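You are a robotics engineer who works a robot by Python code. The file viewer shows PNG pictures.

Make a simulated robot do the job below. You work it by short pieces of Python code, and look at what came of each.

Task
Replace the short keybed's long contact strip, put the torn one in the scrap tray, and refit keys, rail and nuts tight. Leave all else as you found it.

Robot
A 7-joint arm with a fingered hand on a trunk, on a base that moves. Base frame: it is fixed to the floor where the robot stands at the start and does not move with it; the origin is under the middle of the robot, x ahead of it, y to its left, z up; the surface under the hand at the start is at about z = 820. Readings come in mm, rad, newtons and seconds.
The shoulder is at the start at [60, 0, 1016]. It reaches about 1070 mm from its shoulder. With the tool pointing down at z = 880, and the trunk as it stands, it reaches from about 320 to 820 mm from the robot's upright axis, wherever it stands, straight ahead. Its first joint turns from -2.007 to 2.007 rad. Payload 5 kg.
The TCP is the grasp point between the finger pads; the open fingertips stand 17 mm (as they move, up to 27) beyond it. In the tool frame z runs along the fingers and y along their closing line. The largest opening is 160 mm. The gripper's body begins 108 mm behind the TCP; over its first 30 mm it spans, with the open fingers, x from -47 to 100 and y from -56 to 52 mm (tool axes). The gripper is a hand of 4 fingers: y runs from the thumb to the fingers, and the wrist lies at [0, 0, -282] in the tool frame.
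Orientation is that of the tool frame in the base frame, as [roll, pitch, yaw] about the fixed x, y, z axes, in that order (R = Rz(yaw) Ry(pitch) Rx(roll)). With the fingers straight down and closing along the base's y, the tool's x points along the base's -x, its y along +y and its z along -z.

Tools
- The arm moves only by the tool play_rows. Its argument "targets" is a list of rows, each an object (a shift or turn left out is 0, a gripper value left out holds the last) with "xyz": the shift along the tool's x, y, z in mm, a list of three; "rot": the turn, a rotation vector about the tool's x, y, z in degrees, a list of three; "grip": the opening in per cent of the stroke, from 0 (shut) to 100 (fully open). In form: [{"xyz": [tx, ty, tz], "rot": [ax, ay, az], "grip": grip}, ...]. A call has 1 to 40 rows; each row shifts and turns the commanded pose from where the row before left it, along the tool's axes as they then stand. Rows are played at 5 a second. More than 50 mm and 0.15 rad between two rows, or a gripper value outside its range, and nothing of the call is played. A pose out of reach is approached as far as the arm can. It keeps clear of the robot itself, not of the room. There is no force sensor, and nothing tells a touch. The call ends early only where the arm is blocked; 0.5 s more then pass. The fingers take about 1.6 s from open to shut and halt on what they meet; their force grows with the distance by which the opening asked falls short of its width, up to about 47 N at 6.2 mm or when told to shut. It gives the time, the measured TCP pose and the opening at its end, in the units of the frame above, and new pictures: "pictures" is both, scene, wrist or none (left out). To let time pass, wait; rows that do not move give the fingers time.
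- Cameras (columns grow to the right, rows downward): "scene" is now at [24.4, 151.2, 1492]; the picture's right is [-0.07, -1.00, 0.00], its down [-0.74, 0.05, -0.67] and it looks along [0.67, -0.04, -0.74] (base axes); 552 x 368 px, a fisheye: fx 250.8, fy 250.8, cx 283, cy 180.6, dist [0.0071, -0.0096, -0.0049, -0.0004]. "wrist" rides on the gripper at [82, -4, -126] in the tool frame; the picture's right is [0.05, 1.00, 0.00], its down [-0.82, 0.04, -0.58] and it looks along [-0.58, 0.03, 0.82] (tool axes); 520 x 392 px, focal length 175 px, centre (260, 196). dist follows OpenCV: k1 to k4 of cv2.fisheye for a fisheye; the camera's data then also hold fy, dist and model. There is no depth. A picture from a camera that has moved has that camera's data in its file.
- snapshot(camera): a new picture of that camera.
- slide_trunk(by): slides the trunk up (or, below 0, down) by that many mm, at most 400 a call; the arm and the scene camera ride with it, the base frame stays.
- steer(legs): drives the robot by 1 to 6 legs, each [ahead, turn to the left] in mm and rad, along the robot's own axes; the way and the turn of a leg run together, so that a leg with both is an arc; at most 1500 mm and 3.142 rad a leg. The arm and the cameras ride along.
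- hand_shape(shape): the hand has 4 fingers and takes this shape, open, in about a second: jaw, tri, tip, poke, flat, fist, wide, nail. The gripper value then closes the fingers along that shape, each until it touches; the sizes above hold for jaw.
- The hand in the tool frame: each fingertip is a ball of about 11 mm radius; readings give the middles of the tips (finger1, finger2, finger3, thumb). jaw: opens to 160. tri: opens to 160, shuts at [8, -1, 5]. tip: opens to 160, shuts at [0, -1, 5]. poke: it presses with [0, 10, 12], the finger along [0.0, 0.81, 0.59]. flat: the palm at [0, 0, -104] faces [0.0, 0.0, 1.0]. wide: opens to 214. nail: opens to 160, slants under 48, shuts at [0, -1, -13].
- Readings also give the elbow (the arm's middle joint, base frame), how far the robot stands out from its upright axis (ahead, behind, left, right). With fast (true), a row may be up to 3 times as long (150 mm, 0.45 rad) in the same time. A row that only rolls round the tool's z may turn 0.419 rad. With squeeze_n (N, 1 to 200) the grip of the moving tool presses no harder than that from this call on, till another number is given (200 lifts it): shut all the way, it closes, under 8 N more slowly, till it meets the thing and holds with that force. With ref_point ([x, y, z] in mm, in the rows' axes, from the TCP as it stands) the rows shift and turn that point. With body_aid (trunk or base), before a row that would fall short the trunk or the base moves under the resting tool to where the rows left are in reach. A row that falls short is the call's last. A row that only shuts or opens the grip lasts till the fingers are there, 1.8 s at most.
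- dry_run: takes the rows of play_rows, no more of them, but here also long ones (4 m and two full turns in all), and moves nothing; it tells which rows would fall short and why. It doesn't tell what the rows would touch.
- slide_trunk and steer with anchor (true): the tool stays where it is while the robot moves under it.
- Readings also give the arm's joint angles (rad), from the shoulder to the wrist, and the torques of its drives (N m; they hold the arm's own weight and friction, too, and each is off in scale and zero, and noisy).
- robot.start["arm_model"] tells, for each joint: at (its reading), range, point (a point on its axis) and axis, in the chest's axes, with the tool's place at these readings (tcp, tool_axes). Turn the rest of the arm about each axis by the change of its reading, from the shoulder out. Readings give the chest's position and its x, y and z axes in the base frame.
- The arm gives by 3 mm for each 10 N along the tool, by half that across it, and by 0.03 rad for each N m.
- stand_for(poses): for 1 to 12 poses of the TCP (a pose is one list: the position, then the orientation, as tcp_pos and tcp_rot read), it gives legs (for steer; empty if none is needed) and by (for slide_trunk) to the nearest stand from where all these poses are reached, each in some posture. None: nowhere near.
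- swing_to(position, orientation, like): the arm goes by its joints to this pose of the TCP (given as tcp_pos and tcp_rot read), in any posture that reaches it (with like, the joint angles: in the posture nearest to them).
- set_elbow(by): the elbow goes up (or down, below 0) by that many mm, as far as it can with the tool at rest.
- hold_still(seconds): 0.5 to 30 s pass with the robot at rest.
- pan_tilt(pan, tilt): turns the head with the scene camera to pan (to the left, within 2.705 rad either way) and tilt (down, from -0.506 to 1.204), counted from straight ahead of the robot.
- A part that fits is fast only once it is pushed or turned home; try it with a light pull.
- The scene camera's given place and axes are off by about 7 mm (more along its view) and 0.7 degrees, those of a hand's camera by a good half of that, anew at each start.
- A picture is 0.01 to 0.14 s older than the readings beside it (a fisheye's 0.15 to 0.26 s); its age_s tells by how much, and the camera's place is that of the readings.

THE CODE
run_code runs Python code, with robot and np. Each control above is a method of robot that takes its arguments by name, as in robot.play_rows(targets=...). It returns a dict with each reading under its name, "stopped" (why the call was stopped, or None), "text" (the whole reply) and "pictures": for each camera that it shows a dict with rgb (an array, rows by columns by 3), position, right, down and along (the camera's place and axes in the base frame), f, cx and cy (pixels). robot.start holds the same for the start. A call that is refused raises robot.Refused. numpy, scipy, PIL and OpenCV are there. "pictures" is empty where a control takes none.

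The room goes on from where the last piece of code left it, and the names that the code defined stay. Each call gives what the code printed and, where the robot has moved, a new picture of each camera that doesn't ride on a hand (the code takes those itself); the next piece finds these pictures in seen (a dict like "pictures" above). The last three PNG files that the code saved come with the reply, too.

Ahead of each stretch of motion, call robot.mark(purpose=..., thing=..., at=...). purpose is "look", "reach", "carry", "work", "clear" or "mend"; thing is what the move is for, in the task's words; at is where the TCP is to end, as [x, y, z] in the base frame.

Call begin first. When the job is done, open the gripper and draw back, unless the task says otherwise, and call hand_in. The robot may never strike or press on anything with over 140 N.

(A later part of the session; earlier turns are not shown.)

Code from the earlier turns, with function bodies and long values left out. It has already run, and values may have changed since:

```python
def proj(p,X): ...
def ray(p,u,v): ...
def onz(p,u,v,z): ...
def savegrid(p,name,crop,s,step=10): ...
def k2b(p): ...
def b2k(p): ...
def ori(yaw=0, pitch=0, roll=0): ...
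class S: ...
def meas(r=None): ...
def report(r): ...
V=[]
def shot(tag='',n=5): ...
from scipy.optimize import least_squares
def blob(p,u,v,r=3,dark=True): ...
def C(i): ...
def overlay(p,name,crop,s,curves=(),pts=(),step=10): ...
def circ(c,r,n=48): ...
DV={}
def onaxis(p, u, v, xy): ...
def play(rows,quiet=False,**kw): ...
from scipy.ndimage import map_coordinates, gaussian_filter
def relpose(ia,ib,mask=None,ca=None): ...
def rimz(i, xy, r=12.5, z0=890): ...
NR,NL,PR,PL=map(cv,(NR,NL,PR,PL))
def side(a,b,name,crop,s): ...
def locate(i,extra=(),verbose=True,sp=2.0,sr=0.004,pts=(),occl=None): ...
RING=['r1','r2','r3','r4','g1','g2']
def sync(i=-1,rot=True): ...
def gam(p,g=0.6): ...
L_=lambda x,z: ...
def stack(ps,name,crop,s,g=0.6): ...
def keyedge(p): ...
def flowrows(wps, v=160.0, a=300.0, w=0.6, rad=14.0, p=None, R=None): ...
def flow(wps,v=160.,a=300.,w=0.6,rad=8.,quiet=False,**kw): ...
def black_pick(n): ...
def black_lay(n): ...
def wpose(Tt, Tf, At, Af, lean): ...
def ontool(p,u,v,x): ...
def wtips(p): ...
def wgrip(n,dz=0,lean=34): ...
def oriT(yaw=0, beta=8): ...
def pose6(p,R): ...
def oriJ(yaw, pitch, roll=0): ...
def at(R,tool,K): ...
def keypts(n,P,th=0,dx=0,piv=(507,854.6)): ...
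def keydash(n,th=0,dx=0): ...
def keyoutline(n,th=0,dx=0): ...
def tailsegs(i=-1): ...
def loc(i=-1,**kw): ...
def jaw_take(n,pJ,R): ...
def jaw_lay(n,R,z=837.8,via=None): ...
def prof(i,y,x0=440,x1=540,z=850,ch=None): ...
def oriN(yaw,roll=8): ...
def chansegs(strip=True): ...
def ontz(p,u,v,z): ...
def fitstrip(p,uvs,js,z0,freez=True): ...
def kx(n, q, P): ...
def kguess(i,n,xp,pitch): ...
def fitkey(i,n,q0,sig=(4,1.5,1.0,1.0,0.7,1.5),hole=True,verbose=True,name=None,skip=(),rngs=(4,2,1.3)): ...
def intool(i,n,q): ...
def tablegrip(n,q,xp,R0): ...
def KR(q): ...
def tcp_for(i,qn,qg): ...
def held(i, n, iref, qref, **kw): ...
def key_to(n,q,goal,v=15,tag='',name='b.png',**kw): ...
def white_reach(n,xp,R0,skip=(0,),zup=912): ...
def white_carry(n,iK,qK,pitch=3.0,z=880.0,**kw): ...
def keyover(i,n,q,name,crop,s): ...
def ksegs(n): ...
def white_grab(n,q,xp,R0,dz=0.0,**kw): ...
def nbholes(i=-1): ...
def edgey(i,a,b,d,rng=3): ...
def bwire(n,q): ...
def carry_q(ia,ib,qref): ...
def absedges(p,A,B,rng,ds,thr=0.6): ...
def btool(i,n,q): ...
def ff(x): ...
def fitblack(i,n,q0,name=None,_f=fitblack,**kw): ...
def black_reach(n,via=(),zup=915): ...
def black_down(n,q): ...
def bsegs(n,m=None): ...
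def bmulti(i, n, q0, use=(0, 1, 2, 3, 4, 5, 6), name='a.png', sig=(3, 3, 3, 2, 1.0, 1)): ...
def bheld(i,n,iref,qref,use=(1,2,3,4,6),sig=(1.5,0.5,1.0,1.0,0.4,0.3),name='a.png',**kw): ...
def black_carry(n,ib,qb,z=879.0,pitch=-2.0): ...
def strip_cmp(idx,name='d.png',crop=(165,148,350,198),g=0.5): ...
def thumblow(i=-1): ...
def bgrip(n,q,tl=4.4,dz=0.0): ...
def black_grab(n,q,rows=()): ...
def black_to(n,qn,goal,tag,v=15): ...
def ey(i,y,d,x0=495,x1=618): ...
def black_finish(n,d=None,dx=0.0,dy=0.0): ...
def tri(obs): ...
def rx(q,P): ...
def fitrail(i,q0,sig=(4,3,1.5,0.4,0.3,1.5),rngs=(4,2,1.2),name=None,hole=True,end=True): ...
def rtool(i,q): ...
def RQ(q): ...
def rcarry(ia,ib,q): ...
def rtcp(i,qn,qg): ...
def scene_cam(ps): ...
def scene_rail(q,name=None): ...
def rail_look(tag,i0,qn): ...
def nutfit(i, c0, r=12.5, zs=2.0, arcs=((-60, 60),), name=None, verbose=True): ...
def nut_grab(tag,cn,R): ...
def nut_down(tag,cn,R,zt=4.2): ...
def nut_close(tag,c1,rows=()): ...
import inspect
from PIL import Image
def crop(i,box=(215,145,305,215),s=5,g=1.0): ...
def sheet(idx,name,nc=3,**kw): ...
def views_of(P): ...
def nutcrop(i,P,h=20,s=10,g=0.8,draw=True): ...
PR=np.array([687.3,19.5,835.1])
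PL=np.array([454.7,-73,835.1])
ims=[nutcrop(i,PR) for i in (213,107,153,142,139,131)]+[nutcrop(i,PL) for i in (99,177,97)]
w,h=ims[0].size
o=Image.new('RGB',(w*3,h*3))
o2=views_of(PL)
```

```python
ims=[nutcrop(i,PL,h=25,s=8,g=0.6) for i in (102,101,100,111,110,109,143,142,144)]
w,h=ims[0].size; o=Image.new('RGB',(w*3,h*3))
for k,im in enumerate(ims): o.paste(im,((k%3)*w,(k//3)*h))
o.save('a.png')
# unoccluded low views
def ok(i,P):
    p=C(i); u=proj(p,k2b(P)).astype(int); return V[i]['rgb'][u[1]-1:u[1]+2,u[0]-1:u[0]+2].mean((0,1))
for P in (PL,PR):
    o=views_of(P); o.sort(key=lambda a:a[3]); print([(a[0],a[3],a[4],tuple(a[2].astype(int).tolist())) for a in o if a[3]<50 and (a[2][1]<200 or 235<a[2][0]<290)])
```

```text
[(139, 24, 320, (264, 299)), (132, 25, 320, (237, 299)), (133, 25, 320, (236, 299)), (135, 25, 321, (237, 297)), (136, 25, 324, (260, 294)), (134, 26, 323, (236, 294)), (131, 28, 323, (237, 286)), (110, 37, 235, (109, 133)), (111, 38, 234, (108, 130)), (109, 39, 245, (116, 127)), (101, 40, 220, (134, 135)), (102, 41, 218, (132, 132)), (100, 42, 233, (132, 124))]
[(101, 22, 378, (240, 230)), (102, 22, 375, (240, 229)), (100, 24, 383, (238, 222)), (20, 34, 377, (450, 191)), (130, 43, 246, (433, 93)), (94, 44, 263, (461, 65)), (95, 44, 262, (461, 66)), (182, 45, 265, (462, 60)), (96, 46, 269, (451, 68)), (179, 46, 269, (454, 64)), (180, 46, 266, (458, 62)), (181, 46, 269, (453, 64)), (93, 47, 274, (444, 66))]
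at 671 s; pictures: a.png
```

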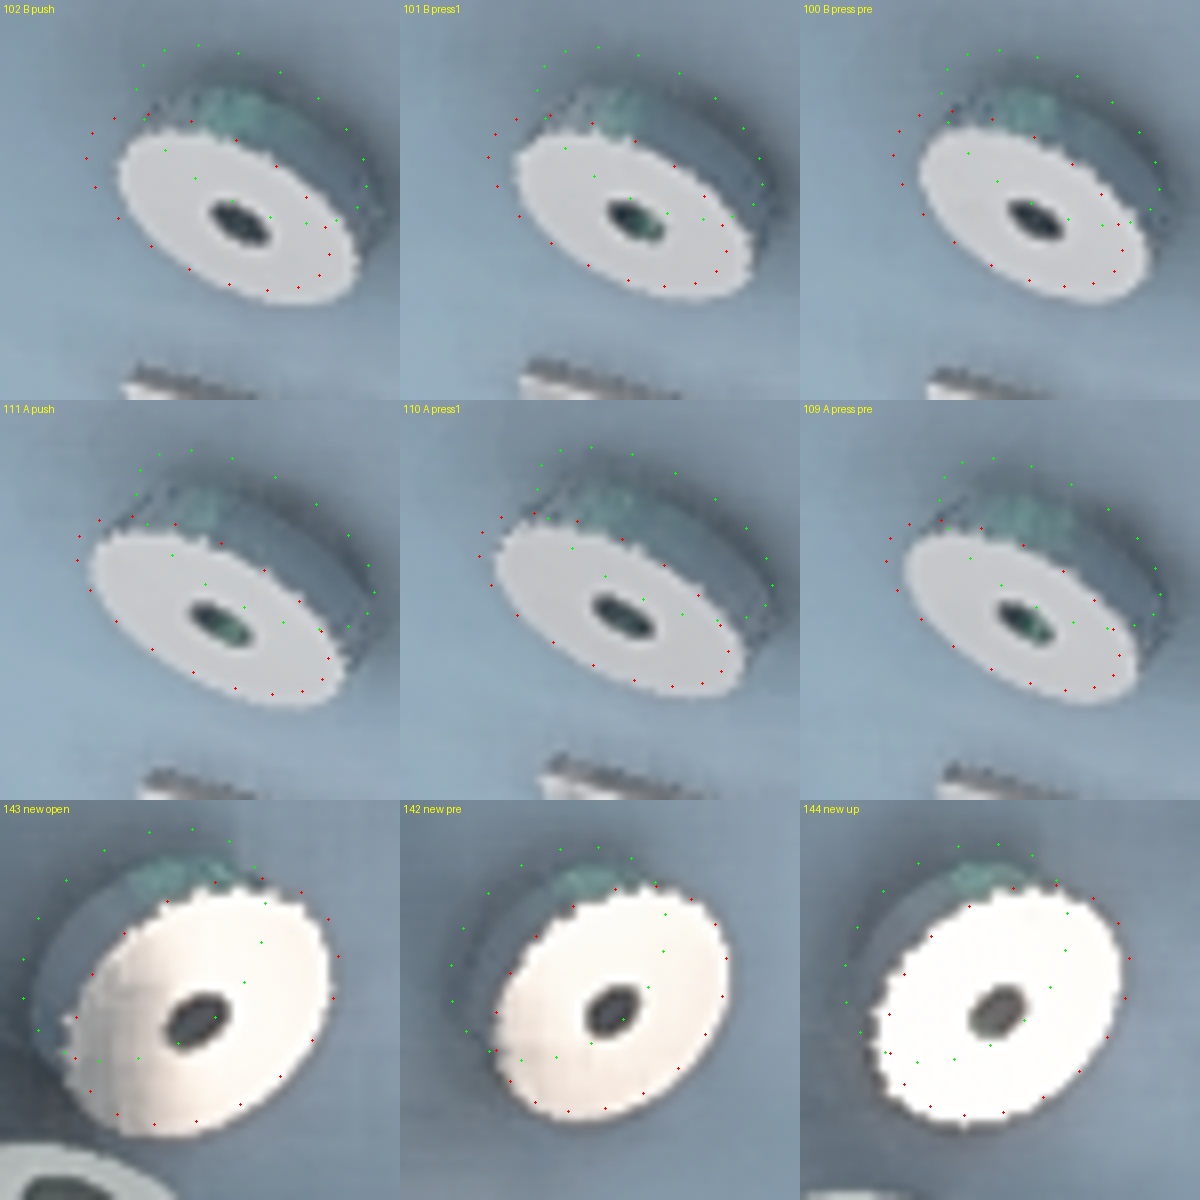

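```python
def tri(idx,P,show=True):
    obs=[]
    for i in idx:
        p=C(i); u=proj(p,k2b(P)); g=gaussian_filter(p['rgb'][...,0].astype(float),1.5)
        x,y=int(round(u[0])),int(round(u[1])); w=g[y-6:y+7,x-6:x+7]; k=np.unravel_index(np.argmin(w),w.shape)
        b=blob(p,x+k[1]-6,y+k[0]-6,5); obs.append((i,p,np.array(b)))
    f=lambda X:np.concatenate([(proj(p,k2b(X))-b) for i,p,b in obs])
    s=least_squares(f,P,loss='soft_l1',f_scale=0.7)
    if show:
        print('X',s.x.round(2))
        for (i,p,b),r in zip(obs,s.fun.reshape(-1,2)): print(' ',i,V[i]['tag'],b.round(1),r.round(1),'cam',b2k(p['position']).round(0), 'DV' if i in DV else '')
    return s.x
tri([31,32,142,143,144,122,123,152,153,154,100,101,102,109,110,111],PL)
tri([19,131,132,133,134,135,136,137,139,184,185,186,193,194,71,72,78,79,222],PR)
```

```text
X [455.77 -72.22 834.89]
  31 nL down [259.9 180.7] [-0.7  0.6] cam [ 439. -149.  967.] 
  32 nL rel [260.  180.3] [-1.   0.8] cam [ 439. -149.  967.] 
  142 new pre [328.1 155. ] [-1.5  0.3] cam [ 504. -155.  967.] 
  143 new open [338.1 165.2] [-0.3 -0.3] cam [ 501. -153.  948.] 
  144 new up [329.3 157.1] [-0.   0.5] cam [ 501. -153.  963.] 
  122 G down [380.2  26.6] [-0.4  1.7] cam [ 479. -148.  967.] 
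  123 G rel [377.8  26.5] [ 2.1 -0.5] cam [ 479. -147.  965.] 
  152 G t pre [362.6  37. ] [ 0.4 -0.7] cam [ 478. -147.  982.] 
  153 G t grip [374.2  29.4] [0.9 1.9] cam [ 478. -145.  967.] 
  154 G t up [360.3  33.6] [-0.2  2.1] cam [ 478. -144.  981.] 
  100 B press pre [135.  126.1] [-1.6 -1.2] cam [339.  55. 991.] DV
  101 B press1 [136.7 137.1] [-1.3 -1. ] cam [338.  47. 977.] DV
  102 B push [135.5 134.5] [-2.  -1.2] cam [341.  47. 977.] DV
  109 A press pre [118.5 128.3] [-0.6 -0.7] cam [335.  74. 991.] DV
  110 A press1 [111.4 134.7] [-0.3 -0.7] cam [338.  73. 978.] DV
  111 A push [110.  131.5] [ 0.1 -0.7] cam [341.  73. 979.] DV
X [688.23  20.9  833.49]
  19 nR rel [261.9 179.4] [ 0.8 -1.1] cam [625.  66. 969.] 
  131 old pre [233.9 123.4] [-1.  -1.6] cam [724.  19. 988.] DV
  132 old open [233.  134.8] [-0.2 -0.4] cam [729.  23. 970.] DV
  133 old grip [232.4 135.2] [-0.5 -0.3] cam [729.  22. 970.] DV
  134 old up [232.2 131.4] [0.4 0.3] cam [729.  21. 979.] DV
  135 old open [231.7 134.4] [1.  0.2] cam [730.  25. 969.] 
  136 old pre [217.4 140.9] [1.4 0.1] cam [734.  20. 971.] 
  137 old open [222.7 146.9] [-0.2  0.2] cam [732.  23. 952.] 
  139 old up [223.8 141.6] [0.6 1.2] cam [732.  24. 963.] 
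  184 F# t pre [222.  127.6] [-0.4  0.6] cam [648.  53. 986.] 
  185 F# t open [220.6 131.7] [0.1 1. ] cam [648.  51. 968.] 
  186 F# t grip [219.2 132.7] [-0.7 -0.7] cam [648.  52. 967.] 
  193 G# t pre [222.9  83.9] [-0.2 -0.6] cam [679.  61. 990.] 
  194 G# t open [212.7  86.4] [-3.1  0.9] cam [677.  66. 971.] 
  71 G# down [214.4  88.1] [ 1.1 -0.3] cam [677.  64. 973.] 
  72 G# rel [215.5  87.8] [-0.2  0. ] cam [677.  63. 972.] 
  78 F# down [217.2 131.7] [0.4 0.1] cam [647.  66. 974.] 
  79 F# rel [217.3 132.2] [ 0.3 -0.3] cam [647.  66. 974.] 
  222 nR t pre [262.5 170. ] [ 0.9 -0.3] cam [625.  66. 986.]
at 671 s; pictures: none, as the robot has not moved
```

```python
cn=np.array([689.5,18.3,835.1])
Rn=oriN(-40,4.3)
pt=at(Rn,[0,-1.2,0],cn); pt[2]=830.2; print(pt)
robot.mark(purpose='mend',thing='right nut',at=list(k2b(pt)))
flow([dict(p=[pt[0],pt[1],886],R=Rn)],v=90,a=250)
r=robot.hand_shape(shape='nail'); S.last=r; report(r)
robot.mark(purpose='reach',thing='right nut',at=list(k2b(pt)))
flow([dict(p=[pt[0],pt[1],874],g=18,v=12),dict(p=[pt[0],pt[1],843],v=20)],v=20,a=100,rad=2)
shot('nR n pre',6); c1,u=nutfit(-1,cn,arcs=((-100,100),),zs=0.05); print(S.last['fingertips'])
nutfit(-1,cn,arcs=((-60,60),),zs=3)
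crop(len(V)-1,box=(200,130,320,230),s=8,g=0.8).save('a.png')
```

```text
[690.27  19.22 830.2 ]
t 672.2 K [691.1  20.6 885.6] err [ 0.8  1.3 -0.4] rot err [-0.05 -0.11  0.08] w 38.8 stop None q [0.346, 1.08, 1.374, 1.443, -1.541, 1.656, -0.707]
t 673.1 K [691.   20.5 885.2] err [ 0.7  1.3 -0.8] rot err [-0.05 -0.11  0.08] w 159.2 stop None q [0.344, 1.082, 1.372, 1.442, -1.541, 1.658, -0.707]
t 676.4 K [690.8  21.7 842.3] err [ 0.5  2.4 -0.7] rot err [-0.05 -0.11  0.08] w 28.9 stop None q [0.346, 1.138, 1.347, 1.477, -1.573, 1.593, -0.654]
nR n pre hole px [257.71 179.06] fit [689.57  19.61 835.1 ] in tool [-0.38 -2.87  7.01] | at z0 [689.57  19.61 835.1 ] r 12.49 51
[[29.7, 124.8, -15.0], [0.4, 25.0, -11.0], [-29.6, 119.6, -11.2], [0.0, -28.3, -13.8]]
nR n pre hole px [257.71 179.06] fit [689.82  19.45 834.6 ] in tool [-0.67 -2.87  7.51] | at z0 [689.57  19.61 835.1 ] r 12.45 31
at 676 s; pictures: scene, a.png
```

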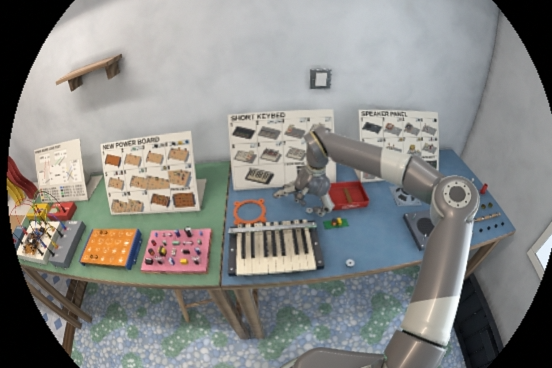

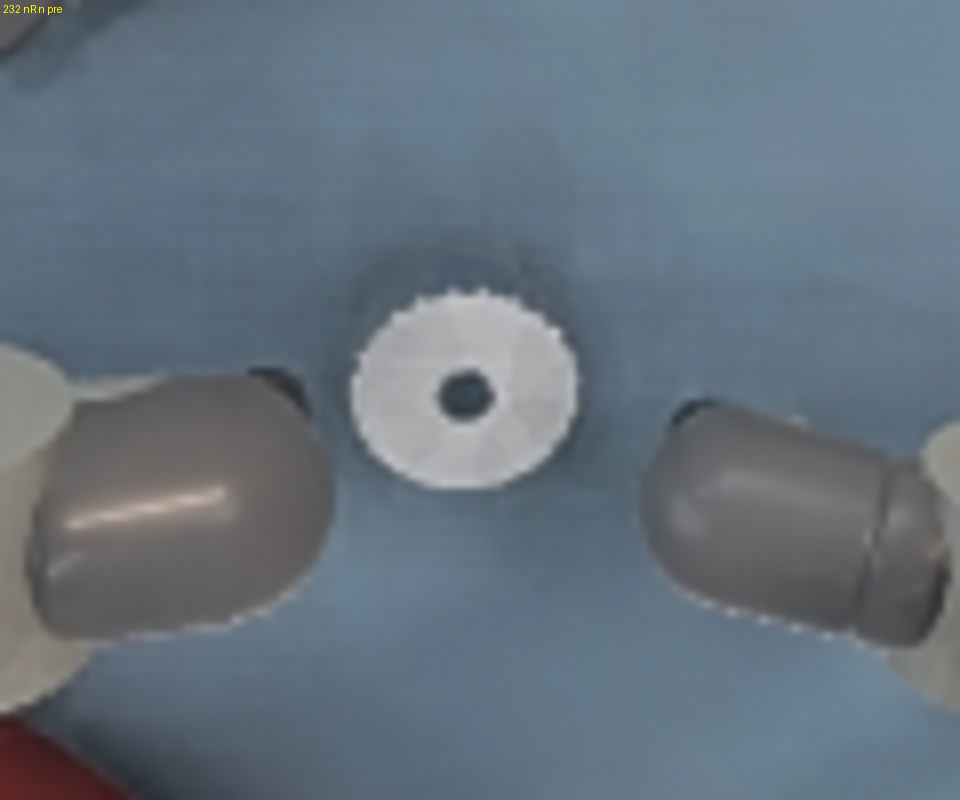

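```python
p=C(-1)
def intool(p,u,v,axis,val):
    o=p['tR'].T@(p['position']-p['tp']); d=p['tR'].T@ray(p,u,v); t=(val-o[axis])/d[axis]; return o+t*d
for u,v in ((231.3,176),(235,176.5),(238.1,180.6),(289.4,180),(286,180.5),(284,183.5)):
    print((u,v),intool(p,u-0.5,v-0.5,2,-1.5).round(1),intool(p,u-0.5,v-0.5,0,3).round(1))
sync(-1)
pt=at(Rn,[0,-1.5,-4.8],c1); print(pt)
flow([dict(p=pt+[0,0,8],R=Rn),dict(p=pt,v=14)],v=14,a=80,rad=1.5)
shot('nR n open',6); nutfit(-1,c1,arcs=((-100,100),),zs=0.05); nutfit(-1,c1,arcs=((-50,50),(130,230)),zs=3); print(S.last['fingertips'])
crop(len(V)-1,box=(200,130,320,230),s=8,g=0.8).save('a.png')
```

```text
(231.3, 176) [  6.8 -25.1  -1.5] [  3.  -26.2   5.3]
(235, 176.5) [  6.5 -22.1  -1.5] [  3.  -23.    4.7]
(238.1, 180.6) [  2.7 -19.7  -1.5] [  3.  -19.6  -2. ]
(289.4, 180) [ 5.4 23.  -1.5] [ 3.  23.9  2.6]
(286, 180.5) [ 4.8 20.2 -1.5] [ 3.  20.8  1.5]
(284, 183.5) [ 1.8 18.9 -1.5] [ 3.  18.5 -3.5]
[690.76  21.03 830.42]
t 678.3 K [691.5  20.4 830.4] err [ 0.7 -0.6 -0. ] rot err [-0.05 -0.11  0.08] w 28.6 stop None q [0.349, 1.164, 1.351, 1.485, -1.599, 1.587, -0.642]
nR n open hole px [259.36 186.11] fit [690.54  18.98 835.1 ] in tool [-0.21 -1.36 -4.82] | at z0 [690.54  18.97 835.1 ] r 12.53 51
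nR n open hole px [259.36 186.11] fit [690.33  19.1  835.47] in tool [ 0.03 -1.37 -5.19] | at z0 [690.54  18.97 835.1 ] r 12.55 52
[[29.7, 124.8, -15.0], [0.4, 25.0, -11.0], [-29.8, 118.6, -10.8], [0.0, -26.1, -14.0]]
at 678 s; pictures: scene, a.png
```

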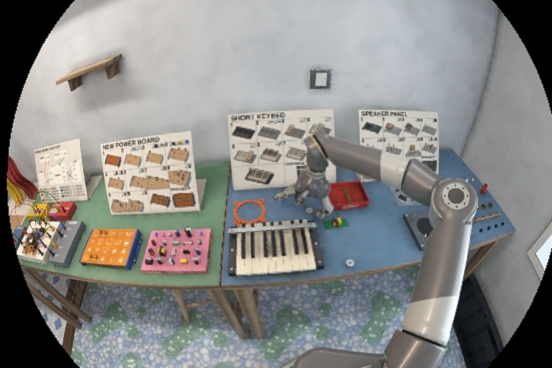

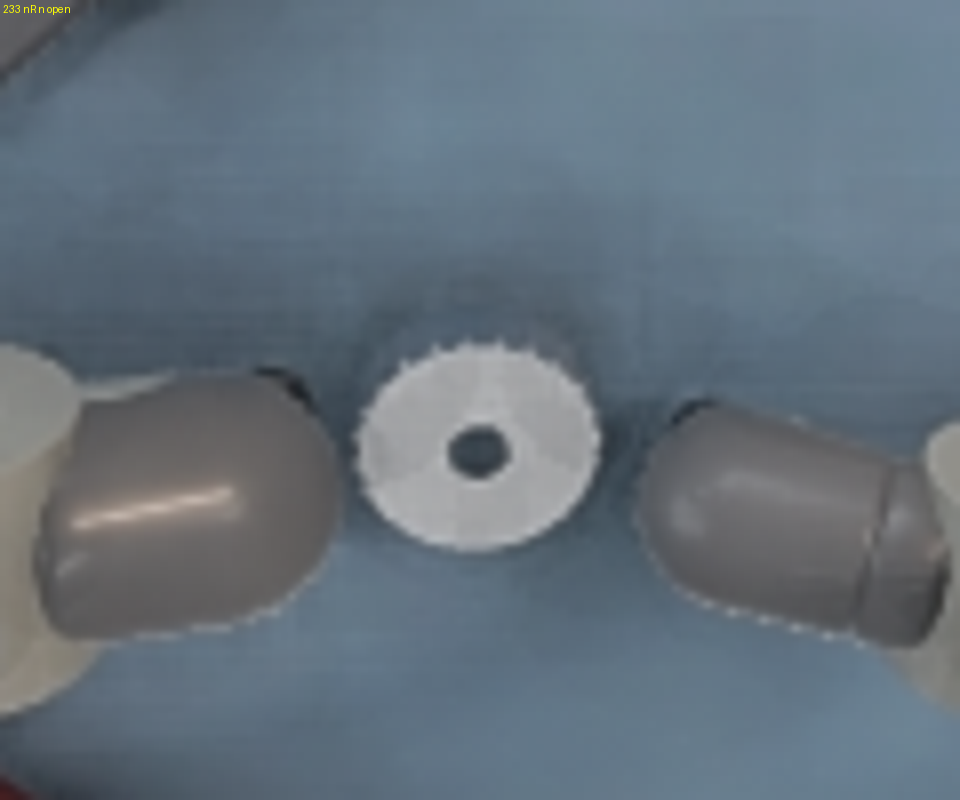

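```python
robot.mark(purpose='carry',thing='right nut',at=list(k2b([NR[0],NR[1],893])))
up=lambda d:{'xyz':[float(x) for x in S.R.T@np.array([0,0,d])]}
play([{'grip':0},up(2),up(4),up(2)],squeeze_n=6)
shot('nR n up',6); print(S.last['fingertips']); nutfit(-1,c1+[0,0,8],arcs=((-40,40),(140,220)),zs=3)
crop(len(V)-1,box=(200,130,320,230),s=8,g=0.8).save('a.png')
```

```text
t 680.2 K [690.1  20.6 839.3] err [-0.7 -0.4  0.9] rot err [-0.05 -0.11  0.08] w 12.5 stop None q [0.347, 1.15, 1.354, 1.478, -1.588, 1.595, -0.651]
[[30.1, 102.7, 1.9], [-0.3, 17.4, -11.3], [-30.5, 107.2, -1.2], [0.0, -21.2, -12.5]]
nR n up hole px [259.2  185.78] fit [689.42  18.88 842.82] in tool [-0.63 -1.48 -3.64] | at z0 [689.27  18.97 843.1 ] r 12.48 42
at 680 s; pictures: scene, a.png
```

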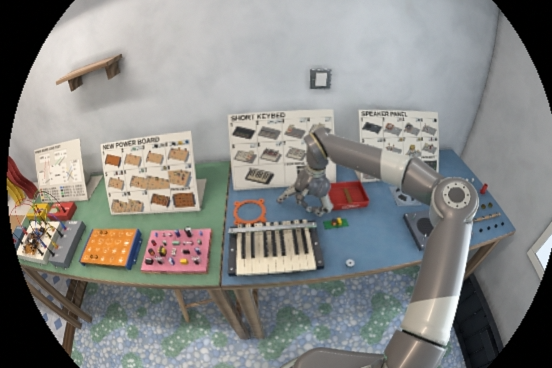

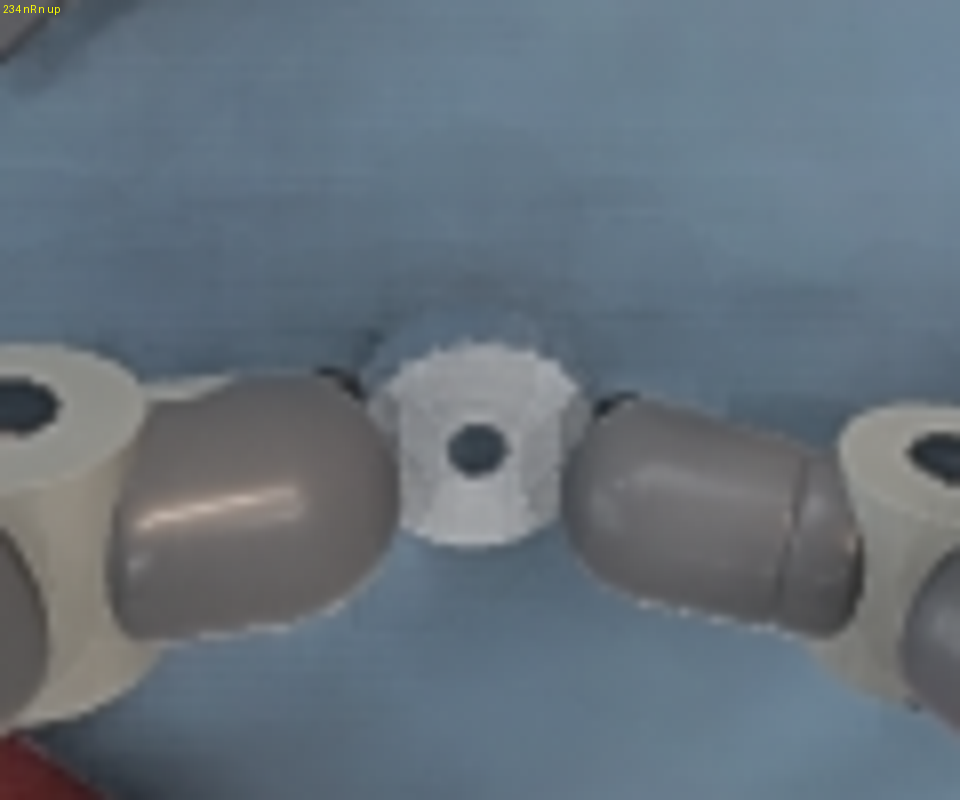

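```python
NT=np.array([-0.4,-1.5,-4.3])
S.p,S.R=meas()[0],S.R
ph=at(Rn,NT,[NR[0],NR[1],918]); print(ph)
p0=b2k(S.p)
flow([dict(p=[p0[0]-4,p0[1],900],R=Rn),dict(p=ph+[25,0,4]),dict(p=ph,v=50)],v=90,a=200,rad=8)
shot('nR hover',6); print(S.last['fingertips'])
locate(-1,pts=RING)
p=C(-1); cH,u=nutfit(-1,b2k(p['tp']+p['tR']@NT),arcs=((-40,40),(140,220)),zs=1)
overlay(p,'a.png',(200,120,320,220),8,[circ(np.r_[NR[:2],881.6],3),circ(np.r_[NR[:2],875],3)])
Image.fromarray(np.clip(V[-1]['rgb'],0,255).astype(np.uint8)).resize((1040,784),Image.LANCZOS).save('w.png')
```

```text
[593.81  26.09 913.82]
t 683.3 K [594.8  25.4 913.4] err [ 0.9 -0.7 -0.4] rot err [ 0.07  0.39 -0.37] w 12.5 stop None q [0.559, 0.995, 1.541, 1.766, -1.489, 1.635, -0.546]
[[30.2, 98.4, 3.4], [-0.3, 17.4, -11.3], [-29.3, 106.4, 0.3], [0.0, -21.2, -12.5]]
nR hover 46 3 res 0.08 tcp [594.86  26.19 913.17] d [ 0.1   0.77 -0.23] [-0.02 -0.13  0.01]
nR hover hole px [259.22 185.83] fit [594.35  24.37 916.55] in tool [-0.77 -1.46 -3.5 ] | at z0 [593.92  24.64 917.35] r 12.52 42
at 683 s; pictures: scene, a.png, w.png
```

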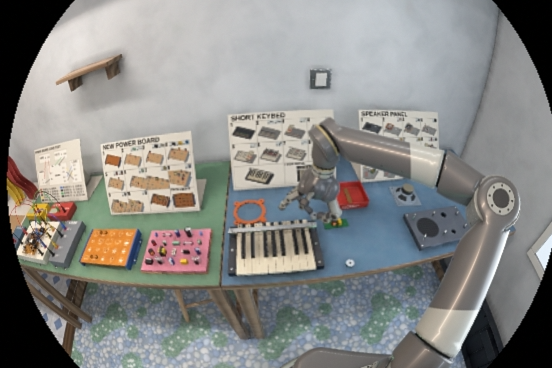

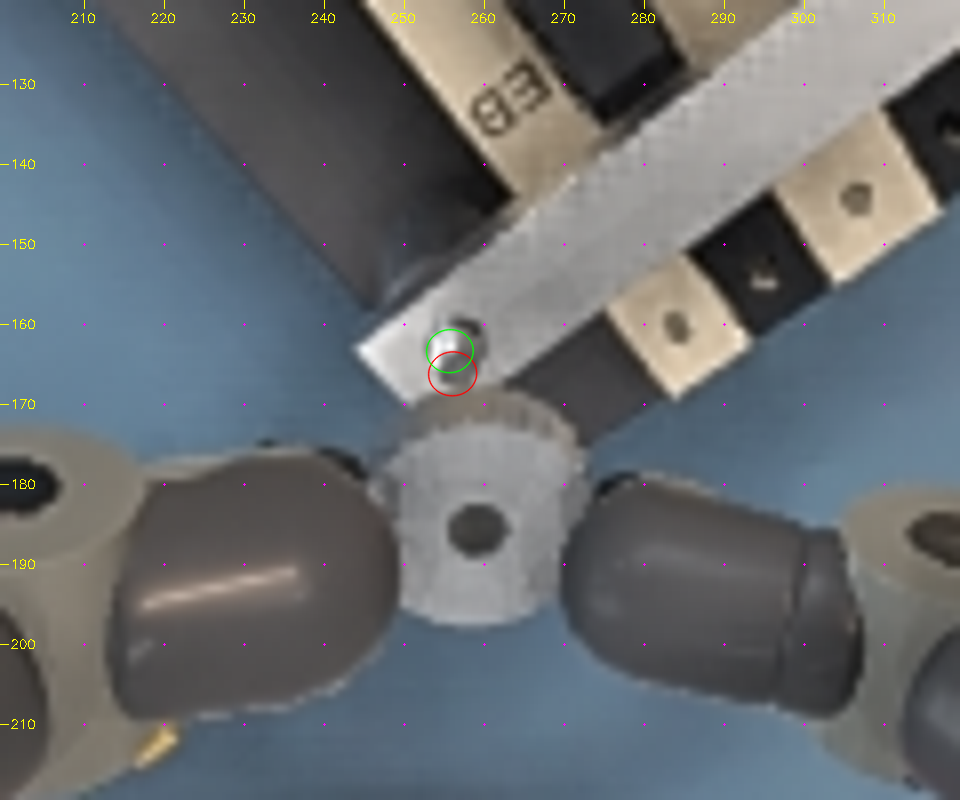

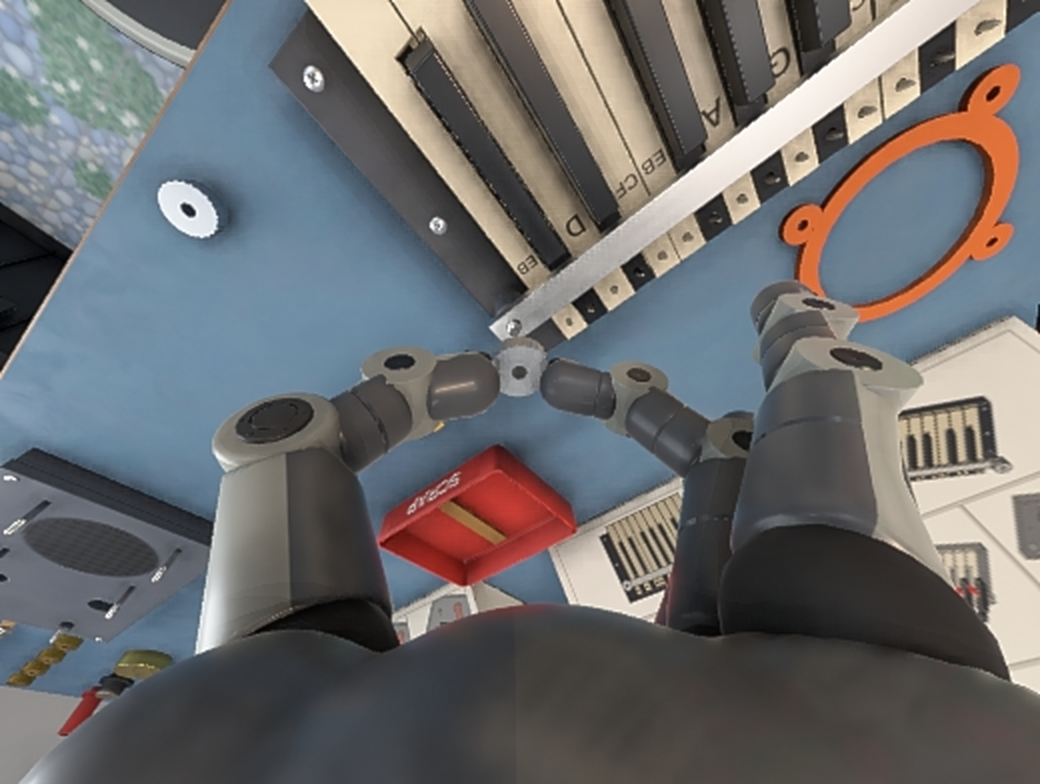

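```python
from PIL import ImageDraw
def ptcrop(i,P,circs,h=10,s=20,g=1.0):
    p=C(i); u=proj(p,k2b(P)); x0,y0=int(u[0]-h),int(u[1]-h)
    a=np.clip(V[i]['rgb'],0,255)/255.; a=(a**g*255).astype(np.uint8)
    im=Image.fromarray(a).crop((x0,y0,x0+2*h,y0+2*h)).resize((2*h*s,2*h*s),Image.BICUBIC); d=ImageDraw.Draw(im)
    d.text((3,3),f"{i} {V[i]['tag']} {x0},{y0}",fill=(255,255,0))
    for (c,r),col in zip(circs,((255,0,0),(0,255,0),(0,128,255))):
        for a_ in np.radians(np.arange(0,360,15)):
            w=proj(p,k2b([c[0]+r*np.cos(a_),c[1]+r*np.sin(a_),c[2]])); x,y=(w[0]-x0+0.5)*s,(w[1]-y0+0.5)*s; d.ellipse((x-1,y-1,x+1,y+1),fill=col)
    return im
def mont(ims,name,nc=3):
    w,h=ims[0].size; o=Image.new('RGB',(w*nc,h*((len(ims)+nc-1)//nc)))
    for k,im in enumerate(ims): o.paste(im,((k%nc)*w,(k//nc)*h))
    o.save(name)
cs=[(np.r_[NR[:2],881.6],2.9),(np.r_[NR[:2],875],2.9)]
n=len(V)
mont([ptcrop(n-1,np.r_[NR[:2],879],cs),ptcrop(232,np.r_[NR[:2],879],cs,h=20,s=10),ptcrop(230,np.r_[NR[:2],879],cs,h=20,s=10),ptcrop(222,np.r_[NR[:2],879],cs,h=20,s=10),ptcrop(221,np.r_[NR[:2],879],cs,h=20,s=10),ptcrop(216,np.r_[NR[:2],879],cs,h=20,s=10)],'a.png')
print(NR,NL,n)
```

```text
[592.94  24.44] [592.72 286.34] 236
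at 683 s; pictures: a.png
```

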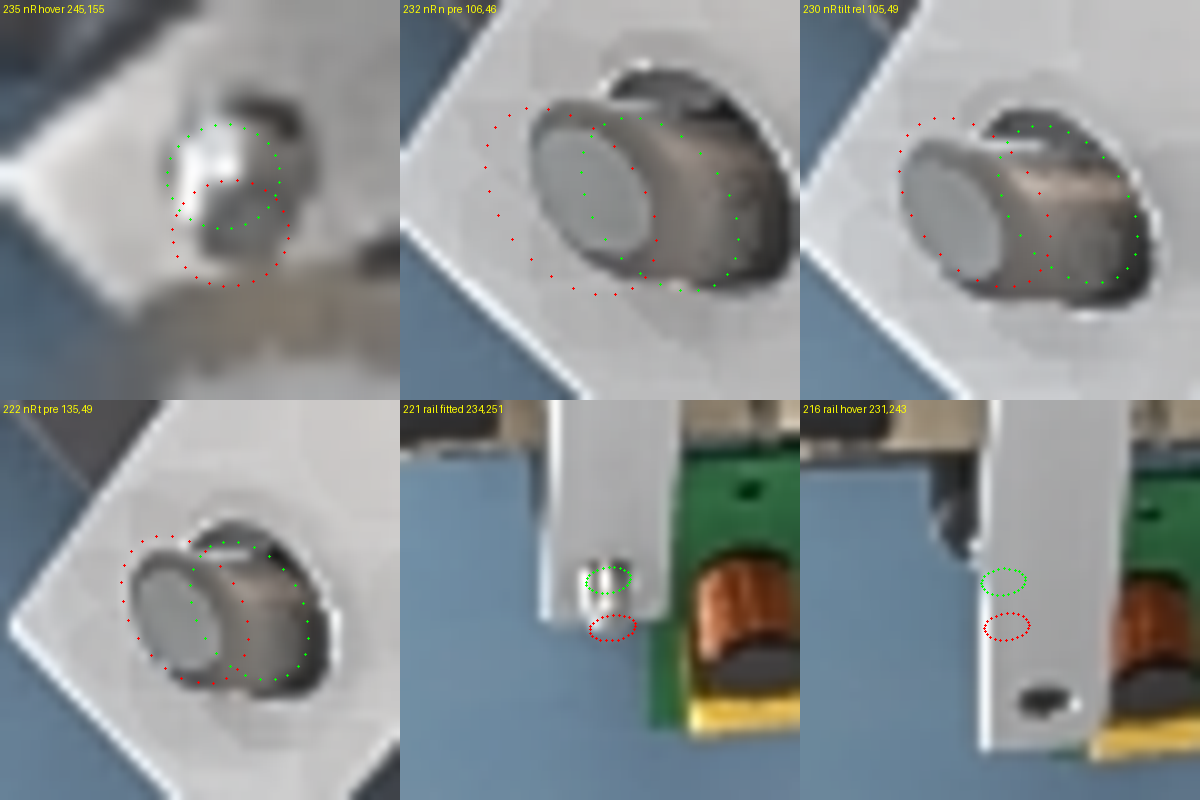

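```python
iH=len(V)-1; p=C(iH)
sR=b2k(onz(p,256.5,165.25,881.3)); print('stud by ray',sR.round(2))
SR=(sR[:2]+NR[:2])/2; print(SR)
NT=np.array([-0.6,-1.47,-3.9])
sync(-1)
pt=at(Rn,NT,[SR[0],SR[1],898]); print(pt,b2k(S.p))
flow([dict(p=pt+[0,0,10],R=Rn),dict(p=pt,v=15)],v=15,a=80,rad=1.5)
shot('nR tip',6); print(S.last['fingertips'])
locate(-1,pts=RING); p=C(-1); print('nut by locate',b2k(p['tp']+p['tR']@NT).round(2))
d0=DV[len(V)-1].copy()
print(relpose(iH,len(V)-1)); p=C(-1); print('nut by relpose',b2k(p['tp']+p['tR']@NT).round(2), blob(p,259.2,185.8,5))
overlay(p,'a.png',(200,120,320,220),8,[circ(np.r_[NR[:2],881.6],3),circ(np.r_[NR[:2],875],3)])
```

```text
stud by ray [592.56  25.37 881.3 ]
[592.75  24.91]
[593.42  26.64 894.22] [594.86  26.19 913.17]
t 685.2 K [593.2  25.  894.5] err [-0.2 -1.6  0.3] rot err [-0.04 -0.19  0.14] w 12.5 stop None q [0.56, 1.026, 1.529, 1.796, -1.518, 1.602, -0.517]
[[30.2, 98.4, 3.4], [-0.3, 17.4, -11.3], [-29.3, 106.4, 0.3], [0.0, -21.2, -12.5]]
nR tip 40 2 res 0.08 tcp [593.92  26.63 894.67] d [0.69 1.62 0.17] [-0.17 -0.11 -0.08]
nut by locate [593.23  24.91 898.46]
(221, np.float64(0.5077084890949664))
nut by relpose [593.69  24.89 897.4 ] (np.float64(259.14026130594874), np.float64(185.8243846818647))
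at 685 s; pictures: scene, a.png
```

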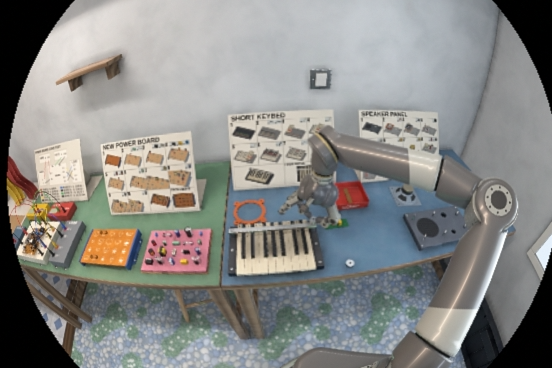

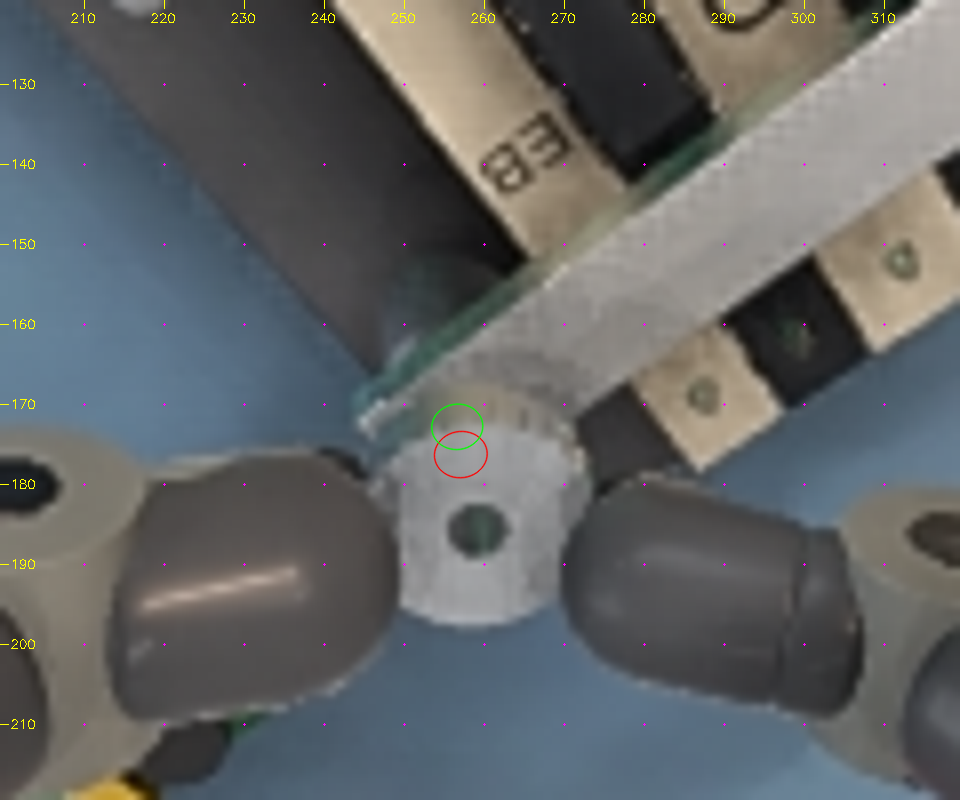

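```python
DV[len(V)-1]=d0; sync(-1)
pt=at(Rn,NT,[SR[0],SR[1],891.6]); print(pt,b2k(S.p))
flow([dict(p=pt+[0,0,4.5],R=Rn),dict(p=pt,v=7)],v=7,a=60,rad=1)
def nstat(tag,xy,z0=892,name='a.png',px=(259.2,185.8)):
    shot(tag,6); locate(-1,pts=RING); p=C(-1); u=np.array(blob(p,*px,5)); u=np.array(blob(p,*u,5))
    print('hole px',u.round(2),'nut(NT)',b2k(p['tp']+p['tR']@NT).round(2),'onaxis',np.round(onaxis(p,*u,xy),2),'tips',S.last['fingertips'][1],S.last['fingertips'][3])
    if name: overlay(p,name,(215,145,305,215),10,[circ(np.r_[xy[:2],z0],12.5)])
    return p,u
p,u=nstat('nR on',NR,892.6)
```

```text
[593.42  26.64 887.82] [593.92  26.63 894.67]
t 686.7 K [591.   24.1 887.7] err [-2.4 -2.5 -0.1] rot err [-0.09 -0.07  0.03] w 7.0 stop None q [0.564, 1.03, 1.524, 1.81, -1.522, 1.59, -0.504]
nR on 41 2 res 0.08 tcp [590.47  24.98 888.96] d [-0.52  0.86  1.26] [-0.37 -0.31 -0.16]
hole px [264.04 184.07] nut(NT) [589.77  23.28 892.74] onaxis [593.75  25.92 887.73] tips [0.4, 8.9, -13.3] [-0.3, -19.4, -14.1]
at 691 s; pictures: scene, a.png
```

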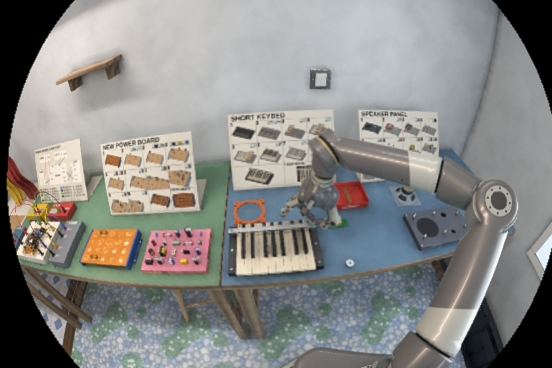

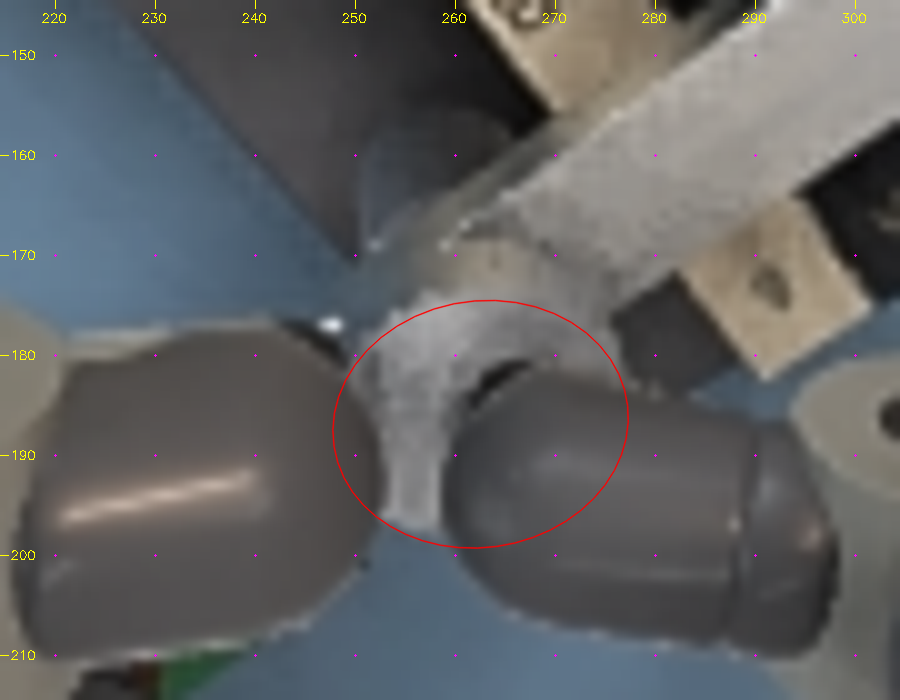

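```python
shot('nR on2',8); locate(-1,pts=RING); p=C(-1)
n=len(V)
mont([crop(n-1,box=(235,155,290,205),s=12,g=0.8),crop(16,box=(235,155,290,205),s=12,g=0.8)],'b.png',2)
overlay(p,'a.png',(235,155,290,205),16,[circ(np.r_[NR[:2],892.6],12.5),circ(np.r_[NR[:2],890],12.5)])
Image.fromarray(np.clip(V[-1]['rgb'],0,255).astype(np.uint8)).resize((1040,784),Image.LANCZOS).save('w.png')
print(S.last['text'])
```

```text
nR on2 41 2 res 0.06 tcp [590.49  24.98 888.97] d [-0.5   0.86  1.27] [-0.37 -0.29 -0.16]
time: 686.7
tcp_pos: [547.1, 224.8, 887.7]
tcp_rot: [3.067, 0.002, 2.793]
width: 7.0
shape: nail
fingertips: [[30.3, 95.6, 4.9], [0.4, 8.9, -13.3], [-29.3, 106.4, 0.3], [-0.3, -19.4, -14.1]]
joint angles: [0.564, 1.03, 1.524, 1.81, -1.522, 1.59, -0.504]
joint torques: [-2.1, -20.83, 8.53, -2.64, 0.41, -1.1, 0.29]
elbow: [365.2, -145.1, 1212.7]
joints allow a turn about the tool's z of: [3.491, -2.443]
trunk travel left (down, up): [-625.0, 365.0]
robot x, y, heading: [2.3, 0.9, 0.002]
stands out: [627.0, 302.0, 345.0, 345.0]
chest position: [-0.2, -1.2, 1015.7]
chest axes: [[1.0, -0.0003, 0.0001], [0.0003, 1.0, 0.0004], [-0.0001, -0.0004, 1.0]]
head pan, tilt: [0.25, 0.7]
at 697 s; pictures: b.png, a.png, w.png
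```

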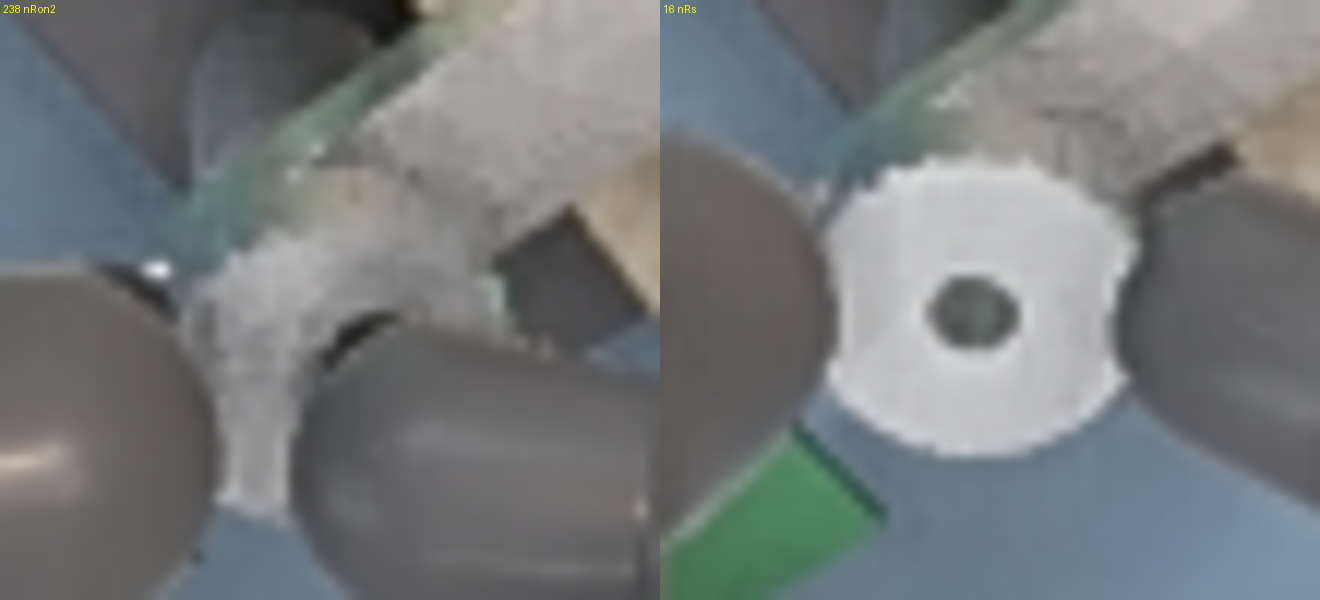

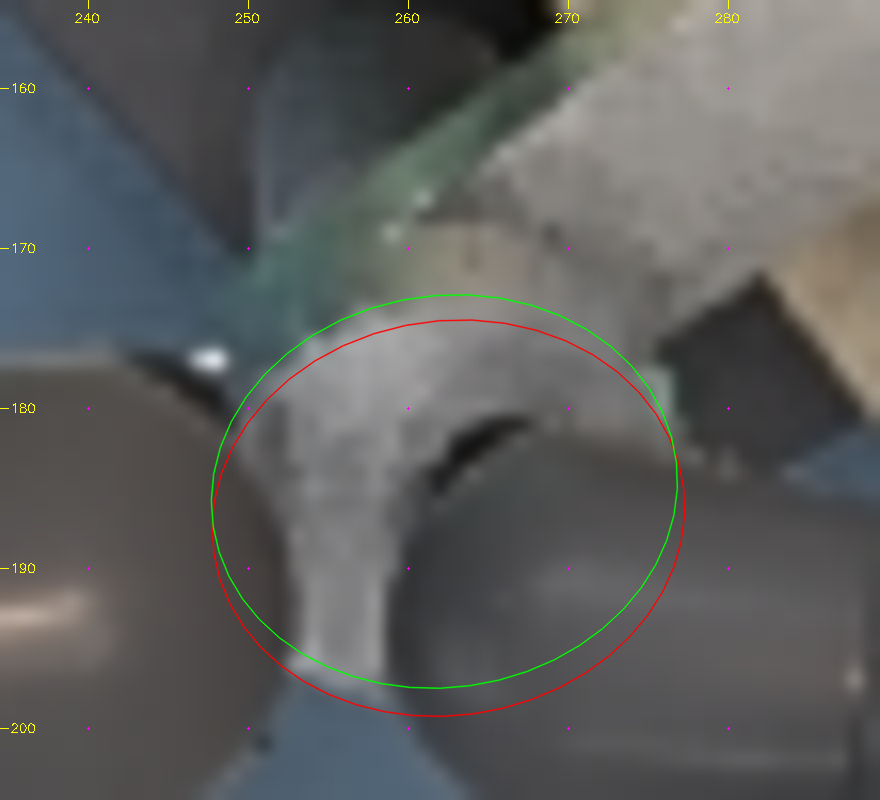

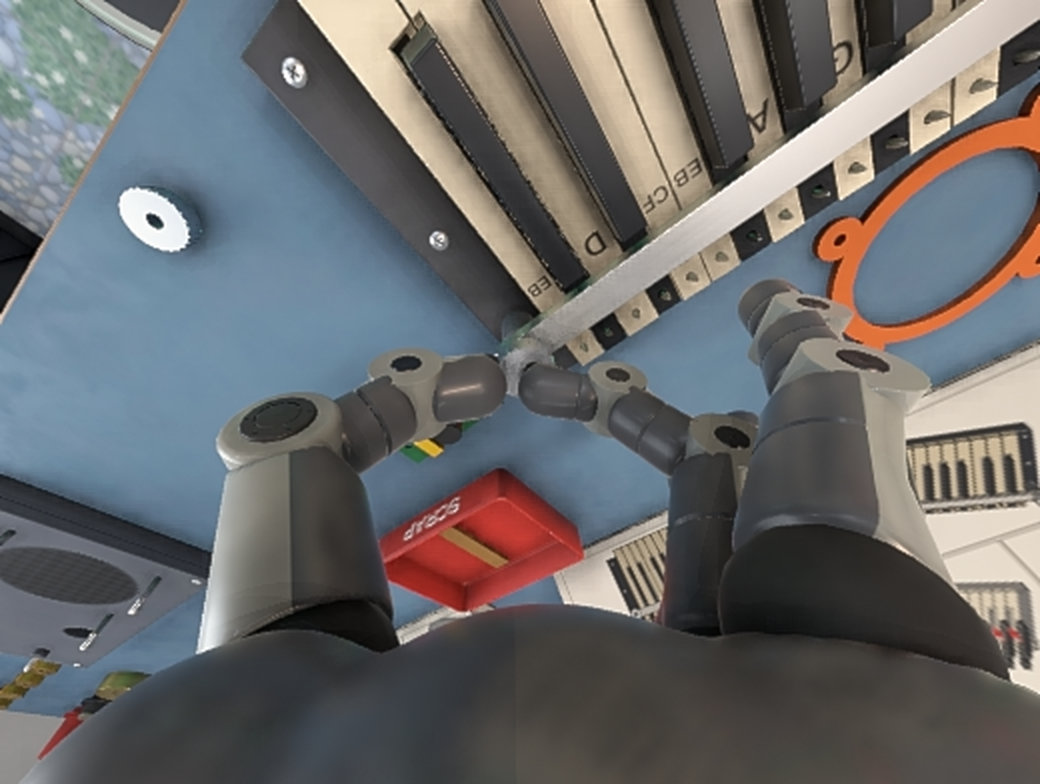

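```python
robot.mark(purpose='mend',thing='right nut',at=list(S.p+[0,0,2]))
play([dict(up(1.5),grip=8),dict(up(0.7),grip=21),{'grip':21}])
p,u=nstat('nR free',NR,892.6)
print(rimz(-1+len(V),NR[:2],z0=891))
c,u=nutfit(-1,np.r_[NR[:2],891],arcs=((-100,100),),zs=3)
```

```text
t 699.3 K [591.5  26.  889.6] err [-2.  -0.7 -0.4] rot err [ 0.12 -0.17  0.14] w 32.3 stop None q [0.56, 1.03, 1.524, 1.805, -1.52, 1.592, -0.508]
nR free 40 2 res 0.06 tcp [592.46  26.74 890.46] d [1.01 0.76 0.86] [-0.57 -0.29 -0.13]
hole px [259.48 185.48] nut(NT) [591.76  25.04 894.25] onaxis [593.03  24.58 891.63] tips [0.1, 27.2, -12.1] [0.3, -30.1, -13.9]
(np.float64(891.84), array([593.03,  24.58, 891.63]))
nR free hole px [259.48 185.48] fit [592.09  25.15 893.31] in tool [-0.76 -1.24 -2.94] | at z0 [593.38  24.37 891.  ] r 12.74 51
at 699 s; pictures: scene, a.png
```

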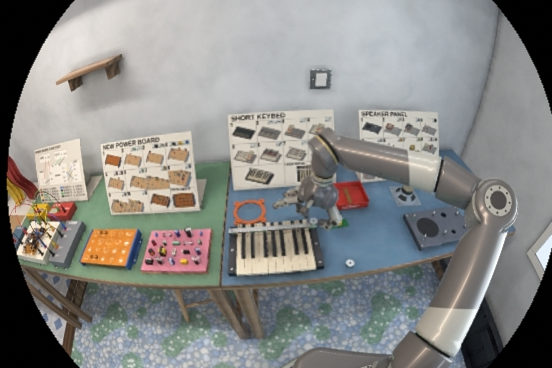

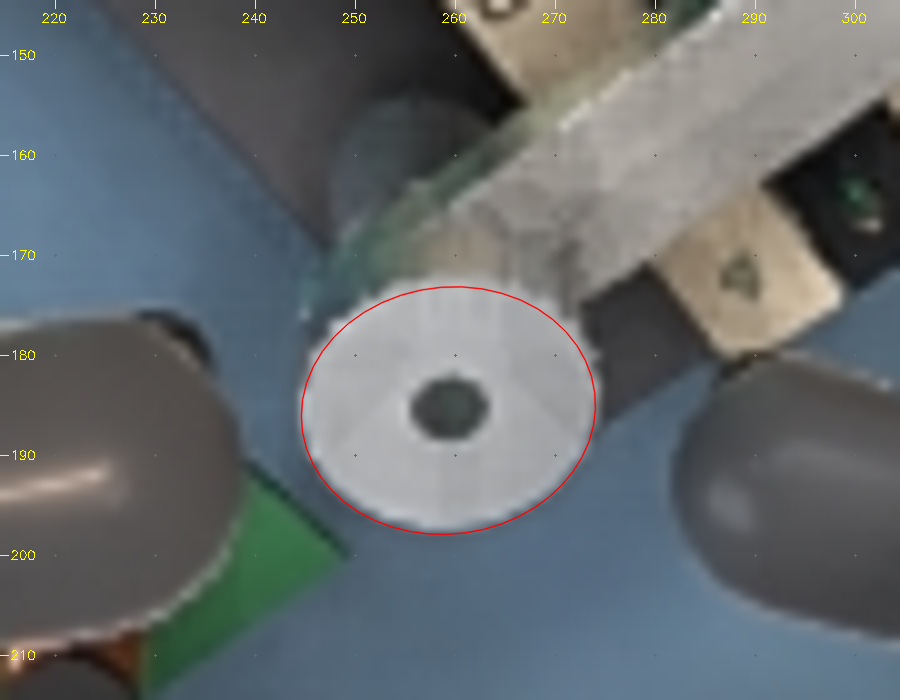

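```python
iF=len(V)-1
sync(-1)
robot.mark(purpose='work',thing='right nut',at=list(k2b([NR[0],NR[1],885.2])))
flow([dict(p=[NR[0],NR[1],885.2],R=ori(-40))],v=12,a=80,w=0.15,quiet=True)
r=play([{'grip':6}],squeeze_n=9)
p,u=nstat('nR g1',NR,892,name='b.png',px=(260,187))
```

```text
t 702.3 K [593.6  24.8 884.3] err [ 0.6  0.3 -0.9] rot err [0.75 0.49 0.08] w 16.0 stop None q [0.496, 1.009, 1.463, 1.745, -1.513, 1.658, -0.557]
nR g1 38 2 res 0.06 tcp [593.58  25.27 885.81] d [0.01 0.49 1.51] [-0.61 -0.15 -0.05]
hole px [260.04 186.66] nut(NT) [593.12  23.75 889.71] onaxis [593.1   24.64 891.77] tips [-0.1, 17.8, -12.1] [0.0, -20.9, -14.1]
at 702 s; pictures: scene, b.png
```

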